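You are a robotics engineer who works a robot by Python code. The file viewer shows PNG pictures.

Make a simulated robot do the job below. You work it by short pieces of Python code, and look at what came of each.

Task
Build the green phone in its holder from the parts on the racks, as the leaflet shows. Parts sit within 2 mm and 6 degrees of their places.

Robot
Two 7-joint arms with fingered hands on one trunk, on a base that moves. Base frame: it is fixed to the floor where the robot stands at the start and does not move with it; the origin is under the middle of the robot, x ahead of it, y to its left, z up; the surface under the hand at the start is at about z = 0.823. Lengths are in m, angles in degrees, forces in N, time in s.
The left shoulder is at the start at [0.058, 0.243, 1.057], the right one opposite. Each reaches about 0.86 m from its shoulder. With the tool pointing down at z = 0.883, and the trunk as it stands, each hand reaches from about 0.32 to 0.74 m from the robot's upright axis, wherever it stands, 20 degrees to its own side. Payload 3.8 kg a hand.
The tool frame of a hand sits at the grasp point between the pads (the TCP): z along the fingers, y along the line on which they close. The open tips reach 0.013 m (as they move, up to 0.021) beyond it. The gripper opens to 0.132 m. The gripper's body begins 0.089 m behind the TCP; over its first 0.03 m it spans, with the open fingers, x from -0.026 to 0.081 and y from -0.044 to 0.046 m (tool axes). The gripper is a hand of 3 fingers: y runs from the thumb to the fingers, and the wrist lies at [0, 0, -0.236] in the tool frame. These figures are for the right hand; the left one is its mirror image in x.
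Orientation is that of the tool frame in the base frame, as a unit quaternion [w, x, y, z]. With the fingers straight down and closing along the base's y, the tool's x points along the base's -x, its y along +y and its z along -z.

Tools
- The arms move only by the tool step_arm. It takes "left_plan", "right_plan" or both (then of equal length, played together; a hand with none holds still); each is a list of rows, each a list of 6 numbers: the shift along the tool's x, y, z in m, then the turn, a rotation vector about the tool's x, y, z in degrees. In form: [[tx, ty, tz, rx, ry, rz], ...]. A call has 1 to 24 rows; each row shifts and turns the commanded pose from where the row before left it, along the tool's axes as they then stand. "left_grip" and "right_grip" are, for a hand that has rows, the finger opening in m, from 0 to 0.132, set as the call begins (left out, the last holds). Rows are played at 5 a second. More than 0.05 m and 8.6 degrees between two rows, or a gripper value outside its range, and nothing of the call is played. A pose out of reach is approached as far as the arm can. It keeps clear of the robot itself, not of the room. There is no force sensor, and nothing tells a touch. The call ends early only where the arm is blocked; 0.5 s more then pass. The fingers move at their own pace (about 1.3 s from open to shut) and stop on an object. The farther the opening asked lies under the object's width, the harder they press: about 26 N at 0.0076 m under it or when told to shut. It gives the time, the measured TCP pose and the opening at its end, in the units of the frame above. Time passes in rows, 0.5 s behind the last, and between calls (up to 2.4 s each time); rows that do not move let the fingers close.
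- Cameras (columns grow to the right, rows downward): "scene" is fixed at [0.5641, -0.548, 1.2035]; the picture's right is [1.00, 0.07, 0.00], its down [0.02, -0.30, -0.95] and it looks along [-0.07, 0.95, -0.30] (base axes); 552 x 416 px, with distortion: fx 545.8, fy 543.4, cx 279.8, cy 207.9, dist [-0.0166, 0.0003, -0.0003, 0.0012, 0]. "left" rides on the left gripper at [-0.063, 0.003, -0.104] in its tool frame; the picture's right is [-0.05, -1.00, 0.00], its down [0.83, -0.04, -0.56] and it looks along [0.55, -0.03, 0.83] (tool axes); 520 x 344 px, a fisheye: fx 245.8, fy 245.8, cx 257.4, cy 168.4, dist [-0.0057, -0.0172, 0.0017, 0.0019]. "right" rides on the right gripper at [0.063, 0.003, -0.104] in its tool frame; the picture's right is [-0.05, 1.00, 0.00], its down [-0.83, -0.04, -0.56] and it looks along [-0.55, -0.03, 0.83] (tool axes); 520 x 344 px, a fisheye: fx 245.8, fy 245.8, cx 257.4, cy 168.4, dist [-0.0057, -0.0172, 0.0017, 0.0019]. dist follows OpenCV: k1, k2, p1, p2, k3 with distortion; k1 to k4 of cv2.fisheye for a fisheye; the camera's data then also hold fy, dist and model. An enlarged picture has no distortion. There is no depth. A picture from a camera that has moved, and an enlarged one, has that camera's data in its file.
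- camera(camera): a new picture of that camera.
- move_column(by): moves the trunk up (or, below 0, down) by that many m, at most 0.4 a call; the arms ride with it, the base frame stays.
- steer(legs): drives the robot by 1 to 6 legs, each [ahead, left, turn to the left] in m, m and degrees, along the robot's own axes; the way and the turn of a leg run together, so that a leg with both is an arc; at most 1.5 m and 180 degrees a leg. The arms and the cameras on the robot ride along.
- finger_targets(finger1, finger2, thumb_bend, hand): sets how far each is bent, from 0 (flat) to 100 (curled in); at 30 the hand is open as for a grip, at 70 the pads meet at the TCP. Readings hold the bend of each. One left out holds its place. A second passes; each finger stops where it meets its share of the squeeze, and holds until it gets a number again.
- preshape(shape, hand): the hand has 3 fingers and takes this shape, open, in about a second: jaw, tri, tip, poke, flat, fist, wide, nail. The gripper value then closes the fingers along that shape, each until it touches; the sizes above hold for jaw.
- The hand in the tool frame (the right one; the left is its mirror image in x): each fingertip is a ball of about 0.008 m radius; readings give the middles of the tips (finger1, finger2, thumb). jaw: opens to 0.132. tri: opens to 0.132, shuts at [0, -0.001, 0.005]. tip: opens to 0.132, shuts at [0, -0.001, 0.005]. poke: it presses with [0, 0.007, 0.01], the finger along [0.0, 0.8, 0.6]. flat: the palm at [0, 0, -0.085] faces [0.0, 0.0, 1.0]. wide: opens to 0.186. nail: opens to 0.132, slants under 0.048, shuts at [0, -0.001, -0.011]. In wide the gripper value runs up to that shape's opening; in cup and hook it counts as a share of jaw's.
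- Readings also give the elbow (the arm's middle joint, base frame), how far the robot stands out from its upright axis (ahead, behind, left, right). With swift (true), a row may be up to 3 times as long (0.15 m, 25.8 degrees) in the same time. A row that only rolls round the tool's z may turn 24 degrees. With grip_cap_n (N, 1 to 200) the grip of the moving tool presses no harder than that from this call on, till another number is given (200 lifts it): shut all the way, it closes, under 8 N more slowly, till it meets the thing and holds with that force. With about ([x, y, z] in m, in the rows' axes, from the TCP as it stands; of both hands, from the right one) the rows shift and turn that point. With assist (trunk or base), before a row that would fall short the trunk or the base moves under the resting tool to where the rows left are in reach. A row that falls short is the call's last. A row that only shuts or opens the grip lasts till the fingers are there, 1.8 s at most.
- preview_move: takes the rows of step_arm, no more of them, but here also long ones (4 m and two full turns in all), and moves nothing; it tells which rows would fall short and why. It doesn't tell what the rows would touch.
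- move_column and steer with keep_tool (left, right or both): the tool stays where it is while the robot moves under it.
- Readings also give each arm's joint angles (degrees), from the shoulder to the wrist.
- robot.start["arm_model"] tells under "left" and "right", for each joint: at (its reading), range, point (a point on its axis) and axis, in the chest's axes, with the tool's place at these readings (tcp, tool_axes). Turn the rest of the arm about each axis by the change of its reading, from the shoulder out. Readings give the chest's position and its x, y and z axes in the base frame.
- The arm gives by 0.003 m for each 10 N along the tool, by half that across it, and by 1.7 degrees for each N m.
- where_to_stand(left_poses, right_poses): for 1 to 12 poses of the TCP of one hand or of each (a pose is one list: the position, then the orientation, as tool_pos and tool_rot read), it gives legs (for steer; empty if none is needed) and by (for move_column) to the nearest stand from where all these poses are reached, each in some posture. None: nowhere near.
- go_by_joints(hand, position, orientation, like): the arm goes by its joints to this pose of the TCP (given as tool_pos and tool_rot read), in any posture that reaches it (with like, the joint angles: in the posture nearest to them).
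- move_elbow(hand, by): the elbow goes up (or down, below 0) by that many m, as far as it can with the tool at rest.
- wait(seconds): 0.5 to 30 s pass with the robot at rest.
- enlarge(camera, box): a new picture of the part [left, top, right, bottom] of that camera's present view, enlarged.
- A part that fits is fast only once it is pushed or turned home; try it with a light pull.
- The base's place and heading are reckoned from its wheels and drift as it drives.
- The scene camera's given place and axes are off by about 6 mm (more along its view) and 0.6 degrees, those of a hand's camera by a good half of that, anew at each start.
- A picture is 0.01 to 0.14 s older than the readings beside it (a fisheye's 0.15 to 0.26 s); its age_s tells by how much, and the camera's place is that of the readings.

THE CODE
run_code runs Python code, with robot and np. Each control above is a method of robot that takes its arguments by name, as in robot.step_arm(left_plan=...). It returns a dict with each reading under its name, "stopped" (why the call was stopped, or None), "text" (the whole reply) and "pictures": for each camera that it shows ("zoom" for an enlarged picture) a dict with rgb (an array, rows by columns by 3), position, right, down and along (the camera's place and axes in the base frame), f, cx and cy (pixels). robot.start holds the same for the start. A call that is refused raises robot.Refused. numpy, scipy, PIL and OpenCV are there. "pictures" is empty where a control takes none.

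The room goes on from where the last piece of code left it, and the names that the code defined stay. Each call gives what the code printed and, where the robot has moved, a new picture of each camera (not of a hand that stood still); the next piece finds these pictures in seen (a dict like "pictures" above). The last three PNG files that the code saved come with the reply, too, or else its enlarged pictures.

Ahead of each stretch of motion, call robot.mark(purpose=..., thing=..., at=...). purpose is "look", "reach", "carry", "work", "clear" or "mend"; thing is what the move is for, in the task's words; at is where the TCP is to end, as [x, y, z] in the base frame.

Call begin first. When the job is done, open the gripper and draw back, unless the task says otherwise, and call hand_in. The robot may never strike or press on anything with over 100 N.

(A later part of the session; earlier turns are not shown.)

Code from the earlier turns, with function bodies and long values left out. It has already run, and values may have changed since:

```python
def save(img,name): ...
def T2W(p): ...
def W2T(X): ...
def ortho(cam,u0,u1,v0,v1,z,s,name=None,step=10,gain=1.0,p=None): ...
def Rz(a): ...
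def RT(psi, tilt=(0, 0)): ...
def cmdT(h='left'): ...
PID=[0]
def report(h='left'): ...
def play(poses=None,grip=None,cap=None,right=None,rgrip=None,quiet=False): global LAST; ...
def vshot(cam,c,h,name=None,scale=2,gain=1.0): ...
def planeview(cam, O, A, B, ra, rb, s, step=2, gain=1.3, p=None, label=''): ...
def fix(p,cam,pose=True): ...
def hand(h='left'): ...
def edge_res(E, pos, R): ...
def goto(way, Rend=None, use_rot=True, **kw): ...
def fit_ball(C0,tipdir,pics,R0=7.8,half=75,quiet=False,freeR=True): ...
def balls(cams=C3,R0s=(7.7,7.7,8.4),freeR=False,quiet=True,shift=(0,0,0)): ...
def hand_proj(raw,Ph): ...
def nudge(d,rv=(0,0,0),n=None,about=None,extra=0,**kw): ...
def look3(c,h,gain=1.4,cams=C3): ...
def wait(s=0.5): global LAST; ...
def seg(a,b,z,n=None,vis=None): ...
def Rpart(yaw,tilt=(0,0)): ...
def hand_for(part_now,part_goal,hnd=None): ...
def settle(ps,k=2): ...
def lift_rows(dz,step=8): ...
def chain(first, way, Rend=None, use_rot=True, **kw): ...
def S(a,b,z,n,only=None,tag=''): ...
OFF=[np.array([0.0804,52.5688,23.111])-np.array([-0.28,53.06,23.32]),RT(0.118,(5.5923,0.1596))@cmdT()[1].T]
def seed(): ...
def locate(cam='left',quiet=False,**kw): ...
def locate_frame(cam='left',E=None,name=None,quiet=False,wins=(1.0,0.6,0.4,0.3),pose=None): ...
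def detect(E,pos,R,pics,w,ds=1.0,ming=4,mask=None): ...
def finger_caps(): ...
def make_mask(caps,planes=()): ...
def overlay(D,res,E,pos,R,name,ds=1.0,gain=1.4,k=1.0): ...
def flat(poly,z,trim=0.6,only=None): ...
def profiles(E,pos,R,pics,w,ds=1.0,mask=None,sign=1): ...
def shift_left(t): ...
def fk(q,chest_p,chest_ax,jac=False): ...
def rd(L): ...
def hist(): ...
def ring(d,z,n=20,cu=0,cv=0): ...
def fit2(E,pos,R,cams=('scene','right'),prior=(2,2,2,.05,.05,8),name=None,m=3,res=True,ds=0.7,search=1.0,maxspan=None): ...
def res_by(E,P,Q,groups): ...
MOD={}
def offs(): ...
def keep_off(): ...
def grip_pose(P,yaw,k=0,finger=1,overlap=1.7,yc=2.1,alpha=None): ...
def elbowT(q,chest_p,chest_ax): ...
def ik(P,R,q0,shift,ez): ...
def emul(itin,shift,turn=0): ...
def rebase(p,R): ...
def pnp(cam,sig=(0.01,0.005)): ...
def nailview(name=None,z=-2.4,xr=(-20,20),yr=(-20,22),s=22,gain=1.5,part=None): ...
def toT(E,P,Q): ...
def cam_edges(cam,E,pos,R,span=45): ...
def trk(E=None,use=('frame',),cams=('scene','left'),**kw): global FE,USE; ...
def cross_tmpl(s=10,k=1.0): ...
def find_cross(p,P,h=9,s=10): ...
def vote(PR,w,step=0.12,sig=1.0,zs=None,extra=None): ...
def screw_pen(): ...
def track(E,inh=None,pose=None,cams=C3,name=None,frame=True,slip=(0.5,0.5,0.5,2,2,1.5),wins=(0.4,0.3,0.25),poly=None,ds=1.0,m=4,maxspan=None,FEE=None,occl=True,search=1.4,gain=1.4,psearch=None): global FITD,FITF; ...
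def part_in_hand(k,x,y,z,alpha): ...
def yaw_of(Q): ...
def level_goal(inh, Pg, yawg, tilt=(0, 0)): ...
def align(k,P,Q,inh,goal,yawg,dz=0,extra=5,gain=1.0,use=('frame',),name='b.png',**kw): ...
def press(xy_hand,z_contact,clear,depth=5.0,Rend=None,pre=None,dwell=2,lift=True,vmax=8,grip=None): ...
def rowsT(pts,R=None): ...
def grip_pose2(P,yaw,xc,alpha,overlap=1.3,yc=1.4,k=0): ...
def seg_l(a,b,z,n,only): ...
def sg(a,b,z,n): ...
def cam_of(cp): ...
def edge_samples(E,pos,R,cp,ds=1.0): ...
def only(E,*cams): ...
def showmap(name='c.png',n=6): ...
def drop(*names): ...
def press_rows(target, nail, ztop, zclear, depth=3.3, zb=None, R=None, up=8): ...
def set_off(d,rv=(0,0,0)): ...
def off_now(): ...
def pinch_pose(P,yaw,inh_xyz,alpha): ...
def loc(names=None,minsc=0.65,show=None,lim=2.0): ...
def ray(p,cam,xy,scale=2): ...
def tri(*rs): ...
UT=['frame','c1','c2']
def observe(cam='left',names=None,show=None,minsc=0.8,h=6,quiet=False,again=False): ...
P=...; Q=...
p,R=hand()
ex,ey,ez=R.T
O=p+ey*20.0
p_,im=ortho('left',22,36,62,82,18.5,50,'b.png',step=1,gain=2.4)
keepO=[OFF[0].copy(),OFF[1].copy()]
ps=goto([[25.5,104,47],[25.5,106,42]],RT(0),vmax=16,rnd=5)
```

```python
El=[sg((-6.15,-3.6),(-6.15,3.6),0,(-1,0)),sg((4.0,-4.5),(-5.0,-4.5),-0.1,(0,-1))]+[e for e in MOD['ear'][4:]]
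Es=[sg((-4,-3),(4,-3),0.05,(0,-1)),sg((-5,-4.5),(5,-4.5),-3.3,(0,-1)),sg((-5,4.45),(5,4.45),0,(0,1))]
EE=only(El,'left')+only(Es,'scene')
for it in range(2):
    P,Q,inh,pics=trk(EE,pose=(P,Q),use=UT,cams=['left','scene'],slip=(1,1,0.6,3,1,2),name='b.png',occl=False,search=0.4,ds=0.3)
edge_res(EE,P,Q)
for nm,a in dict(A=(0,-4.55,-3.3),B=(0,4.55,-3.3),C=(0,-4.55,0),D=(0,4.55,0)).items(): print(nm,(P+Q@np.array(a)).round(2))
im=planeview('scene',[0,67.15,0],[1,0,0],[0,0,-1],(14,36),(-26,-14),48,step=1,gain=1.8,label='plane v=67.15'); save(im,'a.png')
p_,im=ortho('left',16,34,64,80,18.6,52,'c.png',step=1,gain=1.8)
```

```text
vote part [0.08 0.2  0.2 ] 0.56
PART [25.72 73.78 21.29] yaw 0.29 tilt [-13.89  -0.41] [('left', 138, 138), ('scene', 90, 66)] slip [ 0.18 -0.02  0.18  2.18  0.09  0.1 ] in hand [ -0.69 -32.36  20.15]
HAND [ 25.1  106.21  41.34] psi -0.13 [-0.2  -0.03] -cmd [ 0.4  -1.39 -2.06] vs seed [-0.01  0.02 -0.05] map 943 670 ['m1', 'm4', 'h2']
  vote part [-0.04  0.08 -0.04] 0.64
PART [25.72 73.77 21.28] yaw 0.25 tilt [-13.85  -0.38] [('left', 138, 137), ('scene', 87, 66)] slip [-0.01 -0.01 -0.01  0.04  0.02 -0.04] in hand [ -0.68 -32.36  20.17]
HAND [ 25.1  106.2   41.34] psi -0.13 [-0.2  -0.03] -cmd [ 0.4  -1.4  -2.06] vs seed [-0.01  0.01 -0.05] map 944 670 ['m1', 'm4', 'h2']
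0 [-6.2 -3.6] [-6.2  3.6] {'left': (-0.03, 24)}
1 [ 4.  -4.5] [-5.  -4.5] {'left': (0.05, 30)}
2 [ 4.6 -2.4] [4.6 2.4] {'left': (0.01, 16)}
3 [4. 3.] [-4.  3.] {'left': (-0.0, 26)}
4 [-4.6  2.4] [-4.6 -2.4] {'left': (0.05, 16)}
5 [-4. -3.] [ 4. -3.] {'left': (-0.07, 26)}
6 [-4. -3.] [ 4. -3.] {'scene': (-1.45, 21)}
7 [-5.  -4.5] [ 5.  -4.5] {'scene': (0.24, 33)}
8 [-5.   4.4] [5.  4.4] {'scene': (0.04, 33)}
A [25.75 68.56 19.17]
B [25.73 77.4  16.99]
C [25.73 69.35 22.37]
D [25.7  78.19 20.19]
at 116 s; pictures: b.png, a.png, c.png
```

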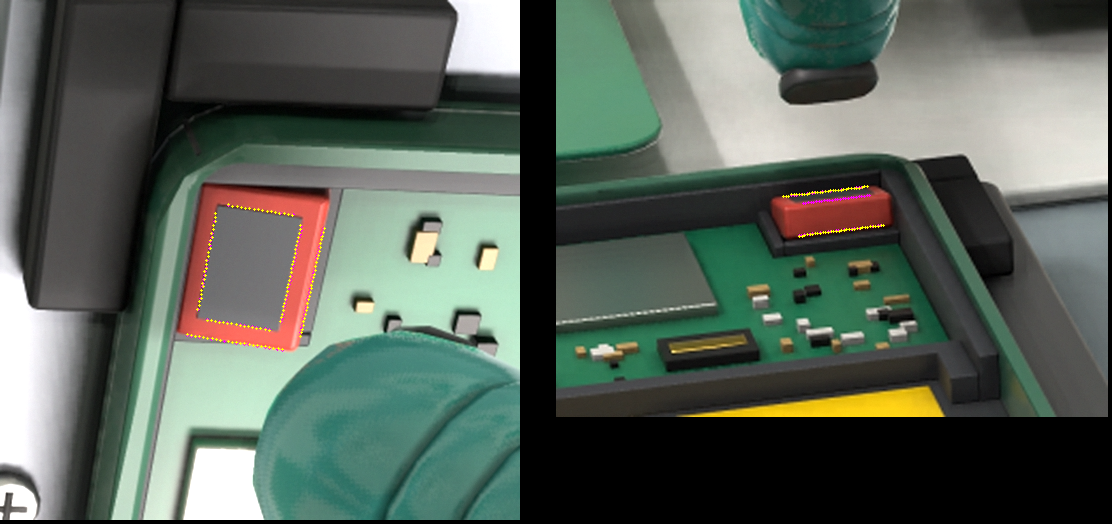

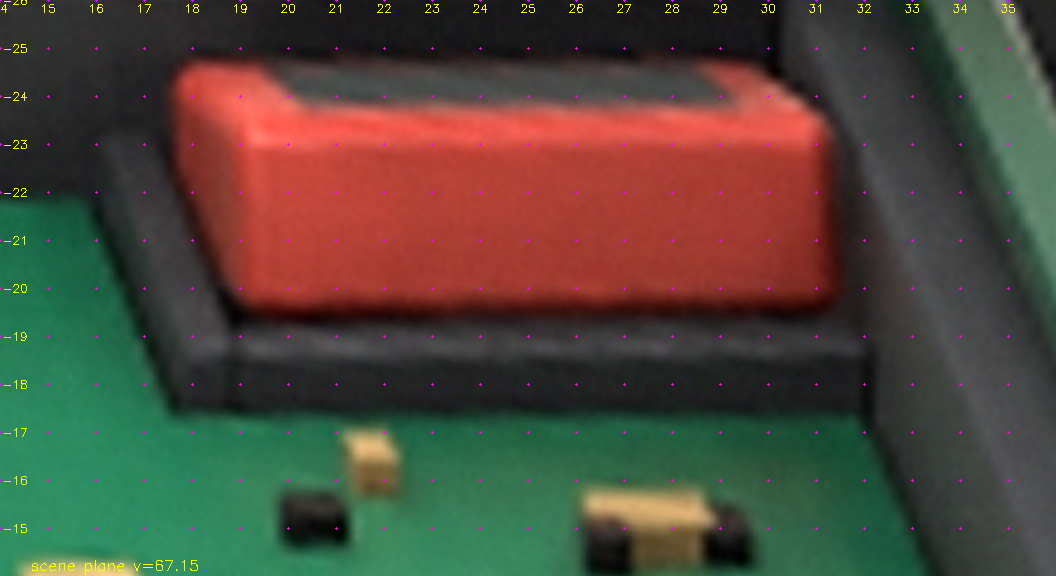

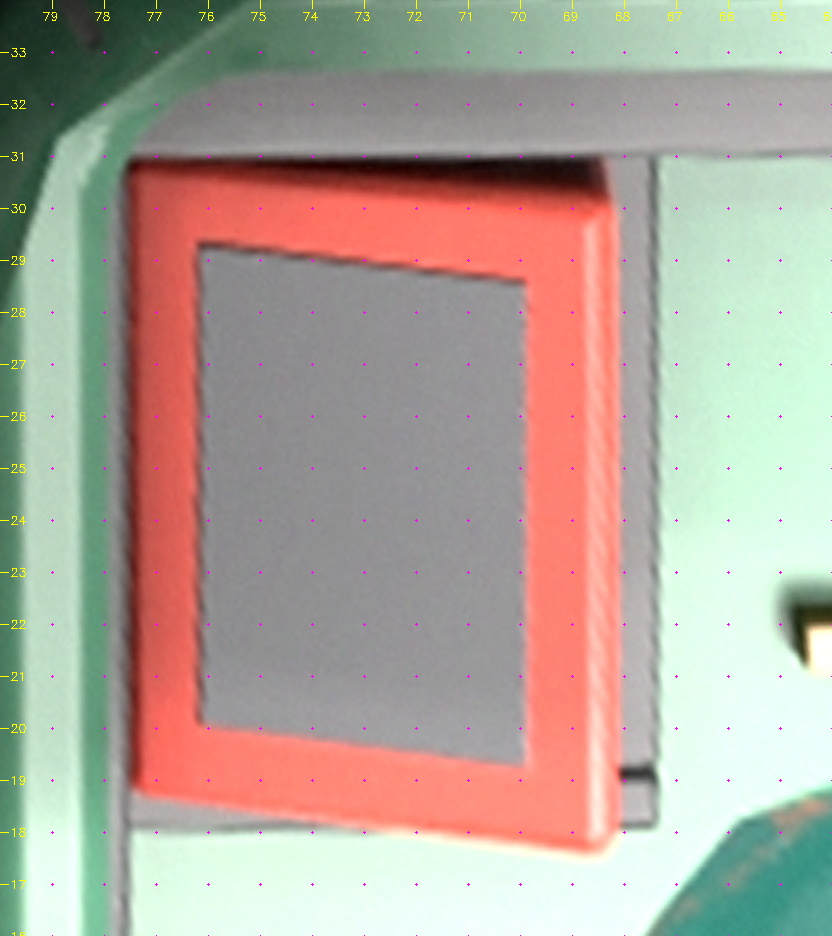

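```python
PE=(P.copy(),Q.copy())
ps=goto([[25.8,101,50]],RT(0),vmax=8)
play(ps,quiet=True)
LAST=robot.finger_targets(thumb_bend=55,hand='left'); PID[0]+=1; report()
trk(use=UT,search=2.0); keep_off(); hist()
p,R=hand(); C0=p+R@(np.array(LAST['left_fingertips'][2])*1000+[0.8,2,0])
vshot('scene',C0,(16,14,16),'a.png',gain=1.4); vshot('left',C0,(18,18,10),'b.png',gain=1.4); print(C0)
```

```text
left t 118.2 meas [22.97 99.97 51.09] psi -0.18 tilt [-0.47 -0.03] | cmd [ 25.39 102.41  52.01] psi 0.13 | w 0.0568 stopped None
   tips [[-12.6, 37.3, -3.4], [12.4, 37.4, -3.2], [-0.7, -33.2, 3.8]] bend [53.0, 53.0, 55.0] q [-44.3, 86.9, 71.0, 108.1, -81.0, 88.7, -62.8]

HAND [ 26.48 100.61  49.95] psi -0.12 [-0.15 -0.04] -cmd [ 1.08 -1.8  -2.06] vs seed [ 0.68 -0.39 -0.05] map 859 638 ['m1', 'm4', 'h2']
cmd step [ 0.69 -5.19  8.61] true step [ 1.37 -5.58  8.56] dq [0.4 0.5 1.3 0.1 0.5 1.4 0.9]
[26.3158 69.3975 46.2325]
at 118 s; pictures: scene, left, a.png, b.png
```

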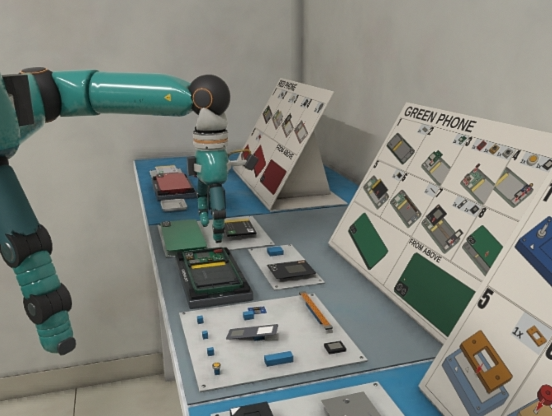

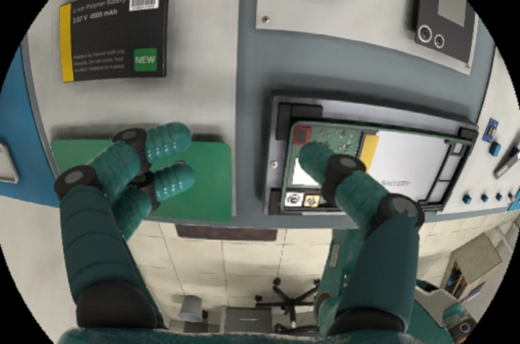

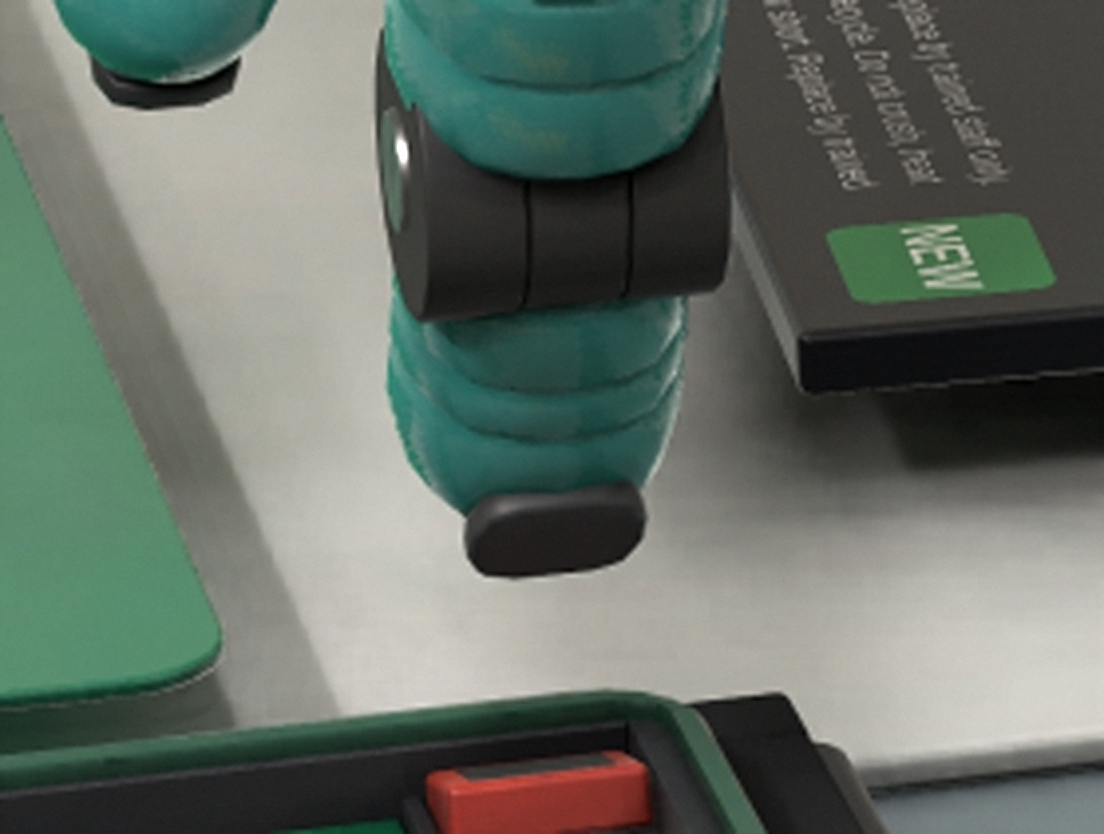

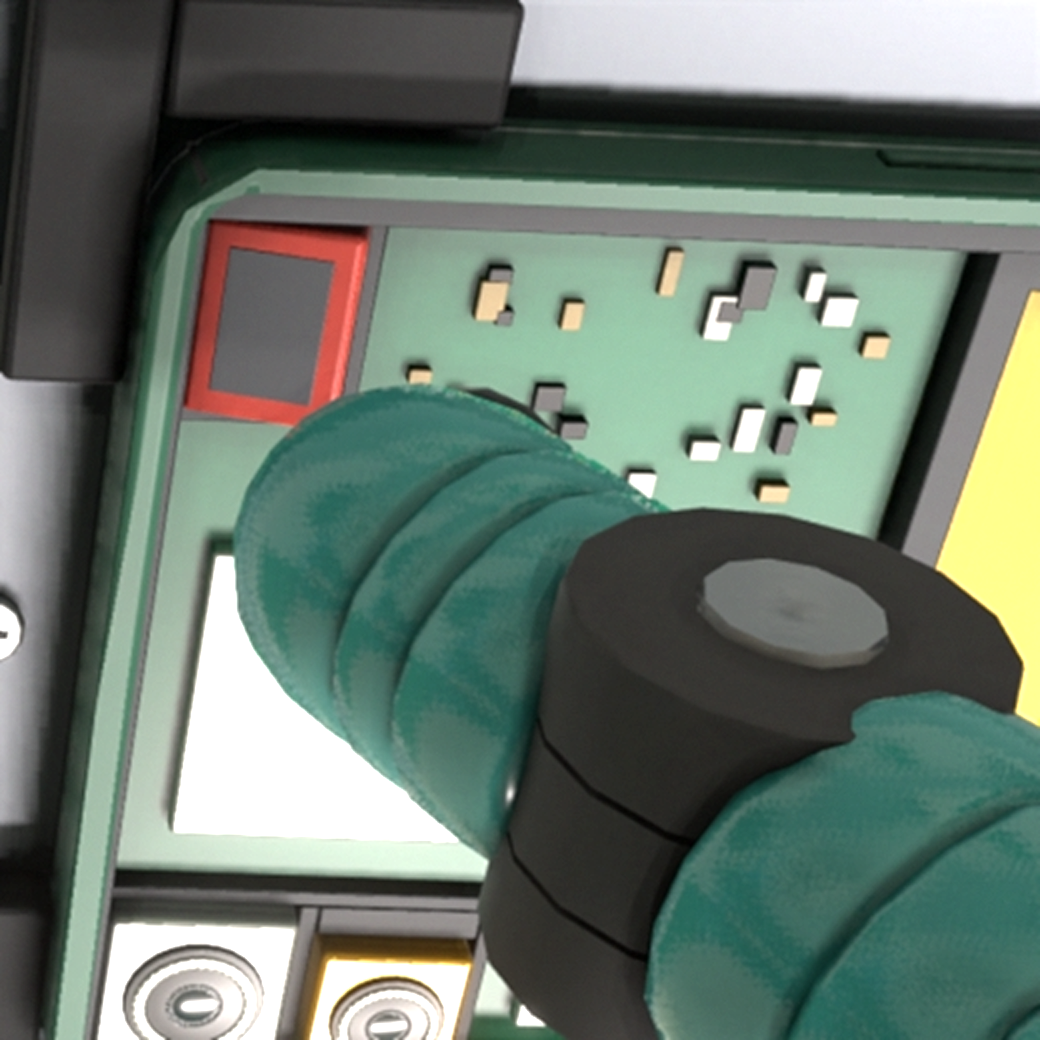

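```python
psn,_=vshot('scene',C0,(16,14,16)); pl,_=vshot('left',C0,(18,18,10))
d=np.array([0,0.5,-0.87])
x=fit_ball(C0,np.array([0,0.5,-0.87]),[pl],8.4,half=70,freeR=False); print('ball from left only',x.round(2),(R.T@(x[:3]-p)).round(2))
# scene silhouettes give u; left ray gives the rest
o,dl=W2T(fix(pl,'left')['position']),None; dl=(x[:3]-o)/np.linalg.norm(x[:3]-o)
for t in (-2,-1,0,1,2): print(t,(x[:3]+t*dl).round(2))
im=planeview('scene',[0,x[1],0],[1,0,0],[0,0,-1],(12,40),(-58,-32),36,step=1,gain=1.5,label='plane v=%.1f'%x[1]); save(im,'a.png')
locate('right'); vshot('right',C0,(16,14,16),'b.png',gain=1.6)
```

```text
ball [26.3  71.38 47.95  8.4 ] [29] rms 0.052000000000000005
ball from left only [26.3  71.38 47.95  8.4 ] [  0.11 -29.22   2.08]
-2 [27.29 71.9  49.61]
-1 [26.8  71.64 48.78]
0 [26.3  71.38 47.95]
1 [25.81 71.13 47.11]
2 [25.32 70.87 46.28]
right located by ['s1', 's2', 's3', 'h1'] res [0.03 0.01 0.01 0.02] vs seed [-0.01 -0.01  0.  ] [-0.04  0.07  0.02]
at 118 s; pictures: a.png, b.png
```

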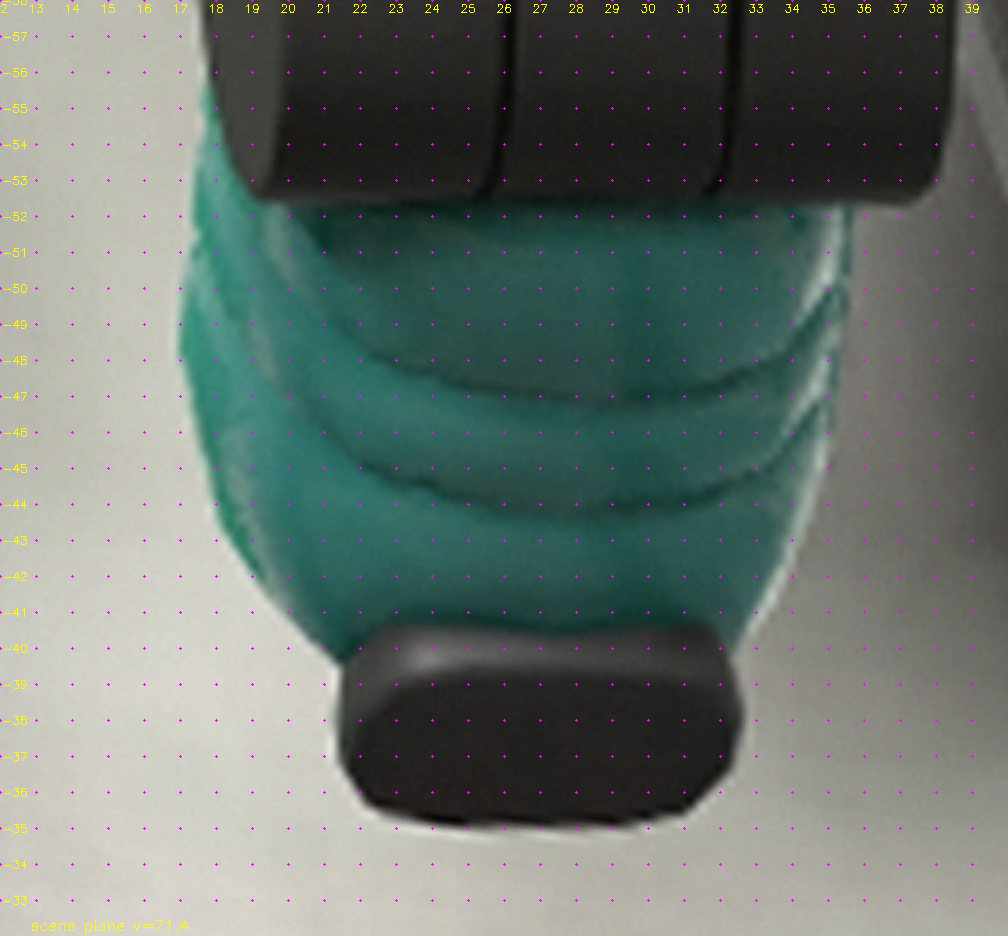

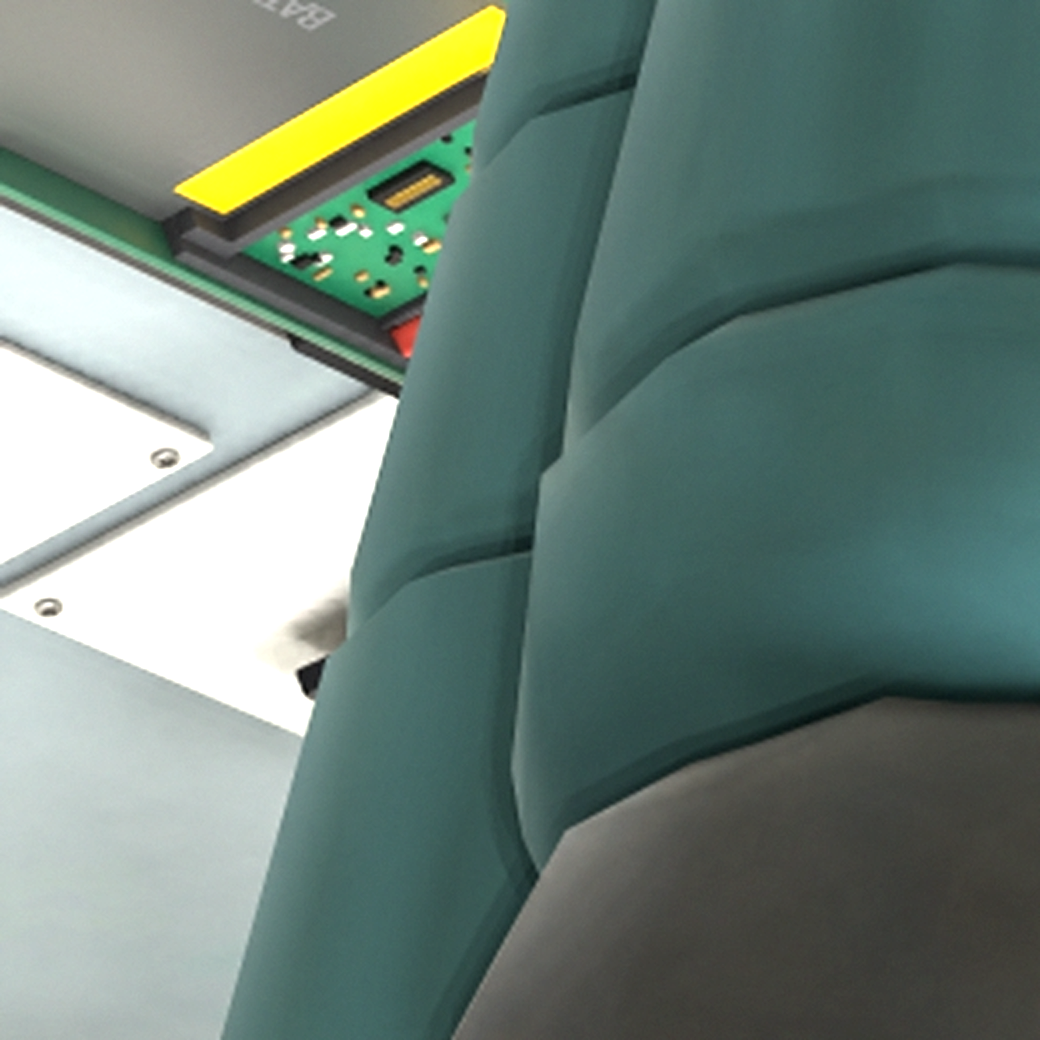

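```python
BALL=np.array([26.05,71.25,47.5])-p
tgt=np.array([25.7,66.1,30.5])-BALL
ps=goto([tgt+[0,0,6],tgt+[0,0,1.2]],vmax=6,rnd=3)
play(settle(ps,3),quiet=True)
trk(use=UT,search=1.5); keep_off(); hist(); print('ball',(hand()[0]+BALL).round(2))
def earlook():
    vshot('scene',(25,68,22),(12,10,6),'a.png',gain=1.6); vshot('left',(25,72,22),(10,10,3),'b.png',gain=1.5)
earlook()
```

```text
HAND [25.07 95.34 34.43] psi -0.14 [-0.17 -0.01] -cmd [ 0.03 -1.92 -1.78] vs seed [-1.06 -0.12  0.28] map 904 661 ['m1', 'm4', 'h2']
cmd step [ -0.35  -5.15 -15.8 ] true step [ -1.41  -5.27 -15.52] dq [-0.1  0.2 -2.6  1.3 -0.8 -2.7  1.1]
ball [24.64 65.98 31.98]
at 120 s; pictures: scene, left, a.png, b.png
```

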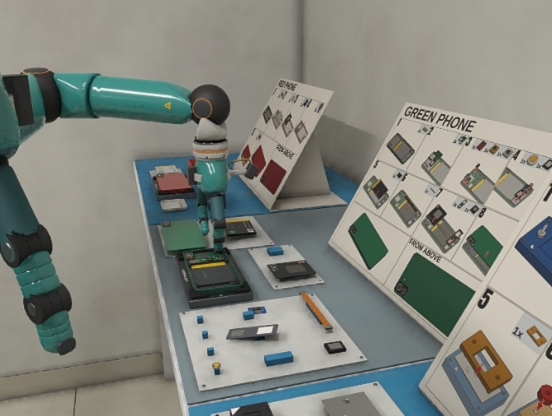

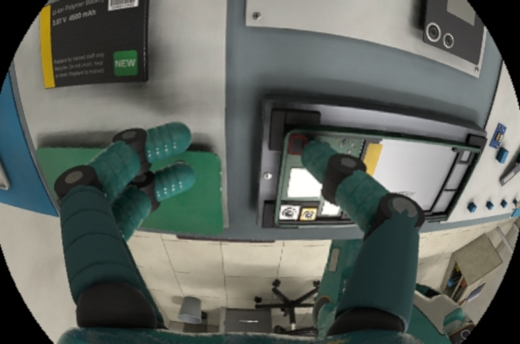

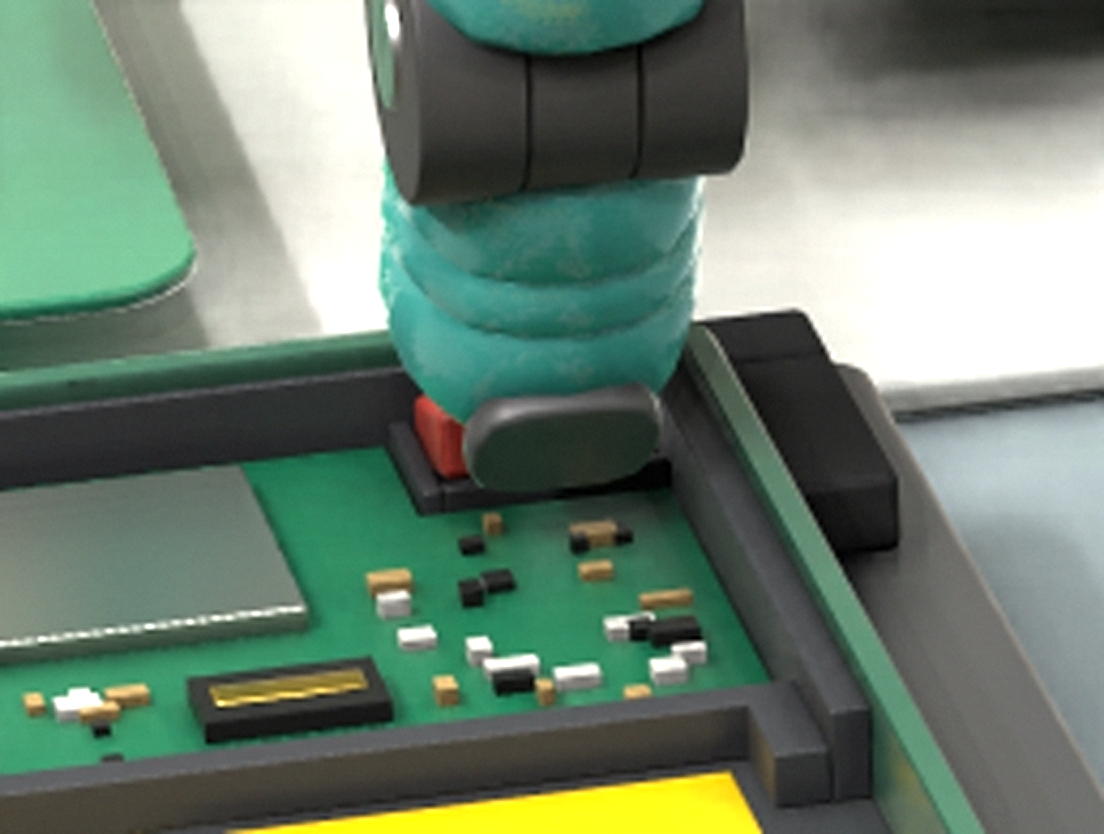

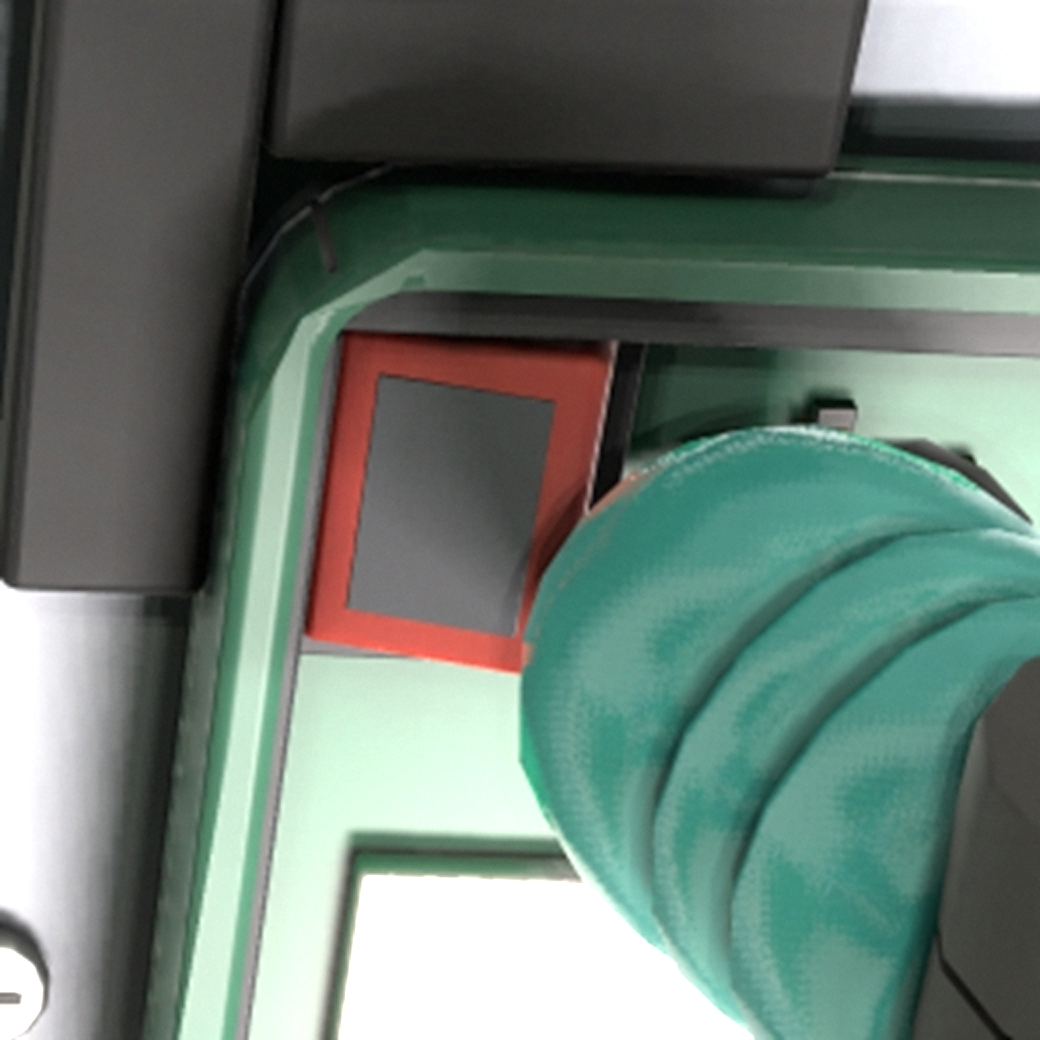

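```python
c,Rc=cmdT()
play([(c+[0.9,0.1,-1.3],Rc),(c+[0.9,0.1,-3.1],Rc)]+[(c+[0.9,0.1,-3.1],Rc)]*3,quiet=True)
trk(use=UT,search=1.8); hist(); print('ball',(hand()[0]+BALL).round(2))
earlook()
```

```text
HAND [26.39 95.45 31.96] psi -0.13 [-0.23 -0.09] -cmd [ 0.45 -1.91 -1.15] vs seed [0.42 0.01 0.63] map 857 580 ['m1', 'm4', 'h2']
cmd step [ 0.9  0.1 -3.1] true step [ 1.32  0.11 -2.47] dq [ 0.1  0.3 -0.6 -0.3  0.  -0.5 -0.2]
ball [25.96 66.09 29.51]
at 121 s; pictures: scene, left, a.png, b.png
```

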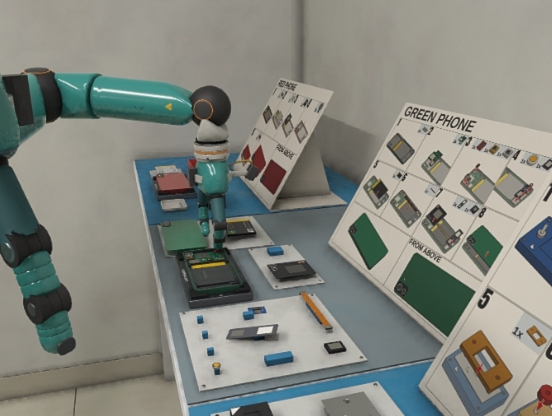

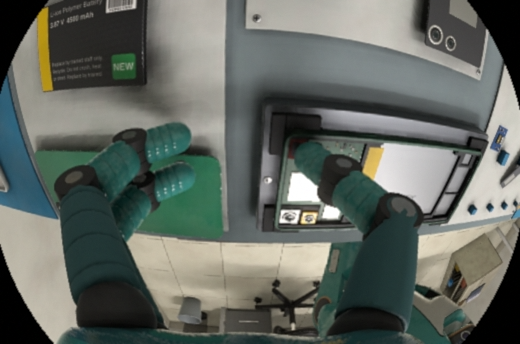

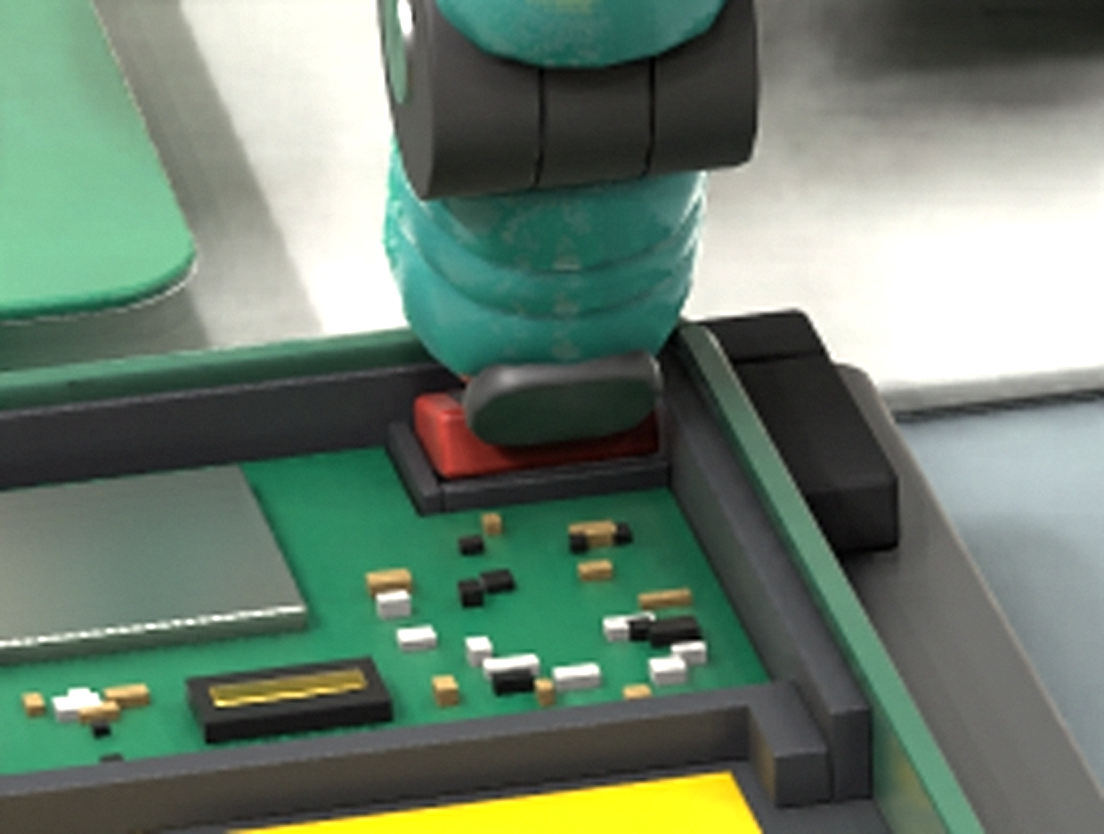

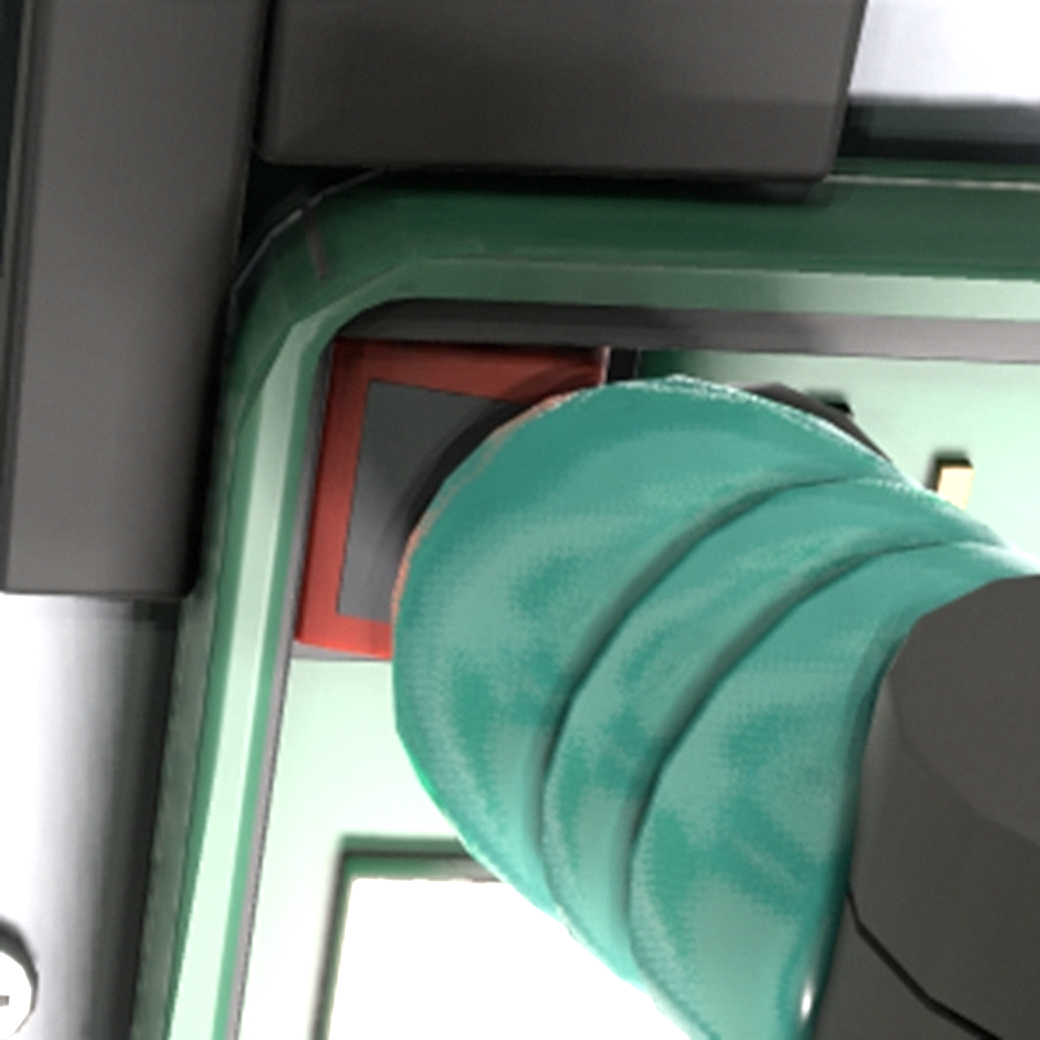

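```python
print(LAST['left_fingertips'],LAST['left_bend'],LAST['left_width'],LAST['left_shape'])
p,R=hand(); C0=np.array([25.9,70.5,31.0])
pl,_=vshot('left',C0,(14,14,8))
x=fit_ball(C0,np.array([0,0.6,-0.8]),[pl],8.5,half=70,freeR=False); print('ball',x.round(2),(R.T@(x[:3]-p)).round(2))
o=W2T(fix(pl,'left')['position']); dl=(x[:3]-o)/np.linalg.norm(x[:3]-o)
for t in (-1,0,1): print(t,(x[:3]+t*dl).round(2))
im=planeview('scene',[0,x[1],0],[1,0,0],[0,0,-1],(12,40),(-40,-14),36,step=1,gain=1.5,label='plane v=%.1f'%x[1]); save(im,'a.png')
```

```text
[[-0.0126, 0.0373, -0.0034], [0.0124, 0.0374, -0.0032], [-0.0008, -0.0272, 0.0027]] [53.0, 53.0, 56.0] 0.0512 fingers
ball [26.95 68.48 32.59  8.5 ] [31] rms 0.08100000000000002
ball [26.95 68.48 32.59  8.5 ] [ -0.62 -26.98  -0.52]
-1 [27.45 68.72 33.42]
0 [26.95 68.48 32.59]
1 [26.45 68.23 31.76]
at 121 s; pictures: a.png
```

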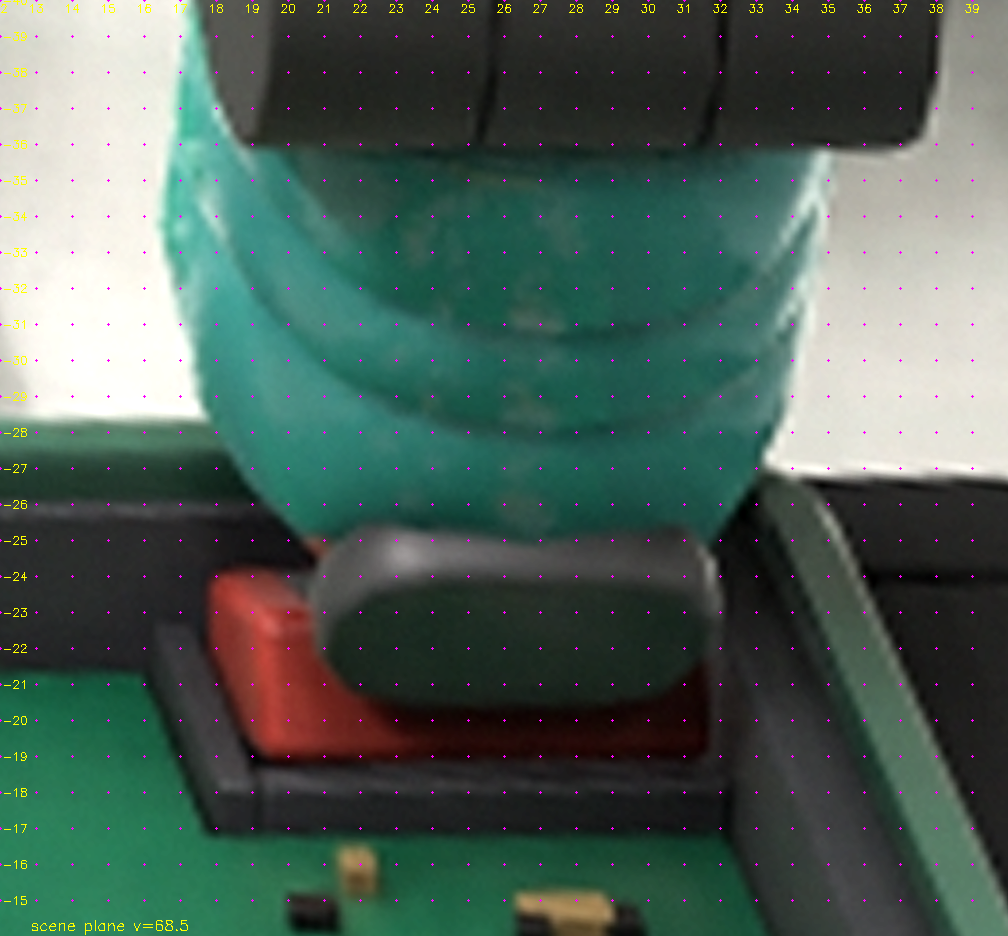

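```python
p_,im=ortho('left',12,38,56,84,31.0,32,'a.png',step=1,gain=1.6)
for C0 in ([26,72,31],[26,70.5,31]):
    C0=np.array(C0,float); pl,_=vshot('left',C0,(14,14,8))
    x=fit_ball(C0,np.array([0.5,0.8,-0.3]),[pl],8.5,half=55,freeR=False); print('ball',x.round(2))
```

```text
ball [30.12 69.61 38.12  8.5 ] [31] rms 0.063
ball [30.12 69.61 38.12  8.5 ]
Traceback (most recent call last):
  File "code159", line 4, in <module>
    x=fit_ball(C0,np.array([0.5,0.8,-0.3]),[pl],8.5,half=55,freeR=False); print('ball',x.round(2))
  File "code30", line 53, in fit_ball
    s=least_squares(f,x,loss='cauchy',f_scale=max(1.5,w*3)); x=s.x
  File "code30", line 52, in f
    def f(y): return np.r_[np.concatenate([np.linalg.norm(np.cross(y[:3]-cp,r),axis=1)-y[3] for cp,r in D])/0.1,(y[:3]-C0)/3,(y[3]-R0)/(0.2 if freeR else 0.001)]
                           ~~~~~~~~~~~~~~^^^^^^^^^^^^^^^^^^^^^^^^^^^^^^^^^^^^^^^^^^^^^^^^^^^^^^^^^^^^^^^^^^
ValueError: need at least one array to concatenate
at 121 s; pictures: a.png
```

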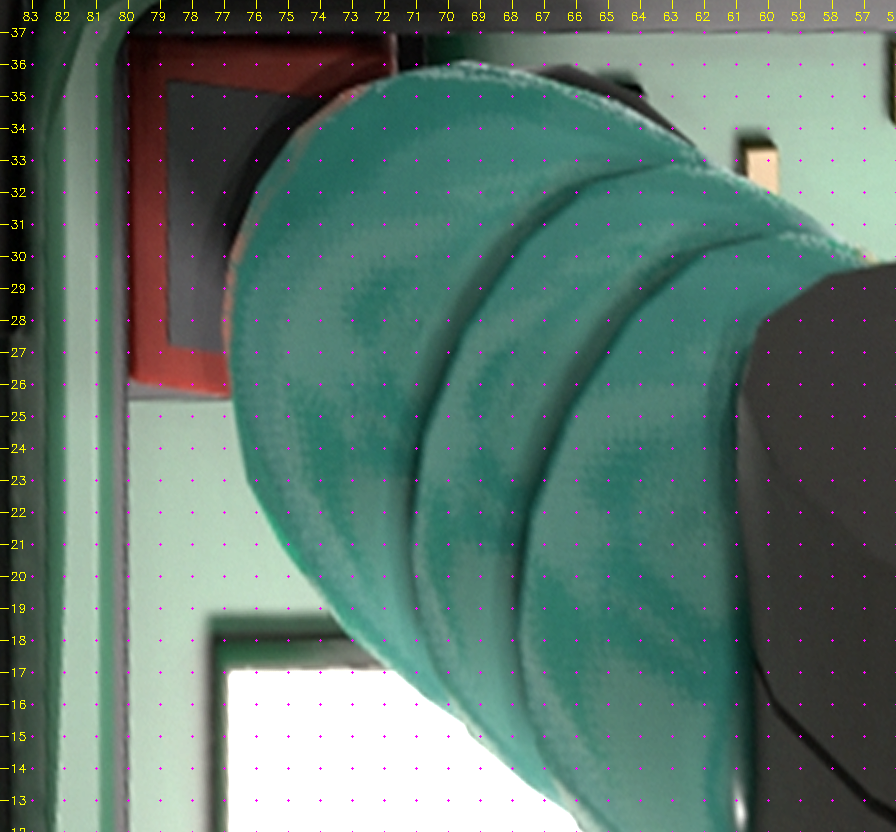

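```python
nudge([0,-1.9,-0.6],n=2,extra=3,quiet=True)
trk(use=UT,search=1.8); hist(); print(LAST['left_fingertips'][2],LAST['left_bend'])
earlook(); p_,im=ortho('left',12,38,56,84,31.0,32,'c.png',step=1,gain=1.6)
```

```text
HAND [26.61 93.24 30.52] psi -0.13 [-0.2  -0.06] -cmd [ 0.67 -2.22 -1.99] vs seed [ 0.64 -0.3  -0.21] map 925 666 ['m1', 'm4', 'h2']
cmd step [-0.  -1.9 -0.6] true step [ 0.22 -2.21 -1.43] dq [ 0.   0.2 -0.1  0.2 -0.1 -0.2  0.5]
[0.0, -0.0296, 0.0025] [53.0, 53.0, 56.0]
at 123 s; pictures: scene, left, a.png, b.png, c.png
```

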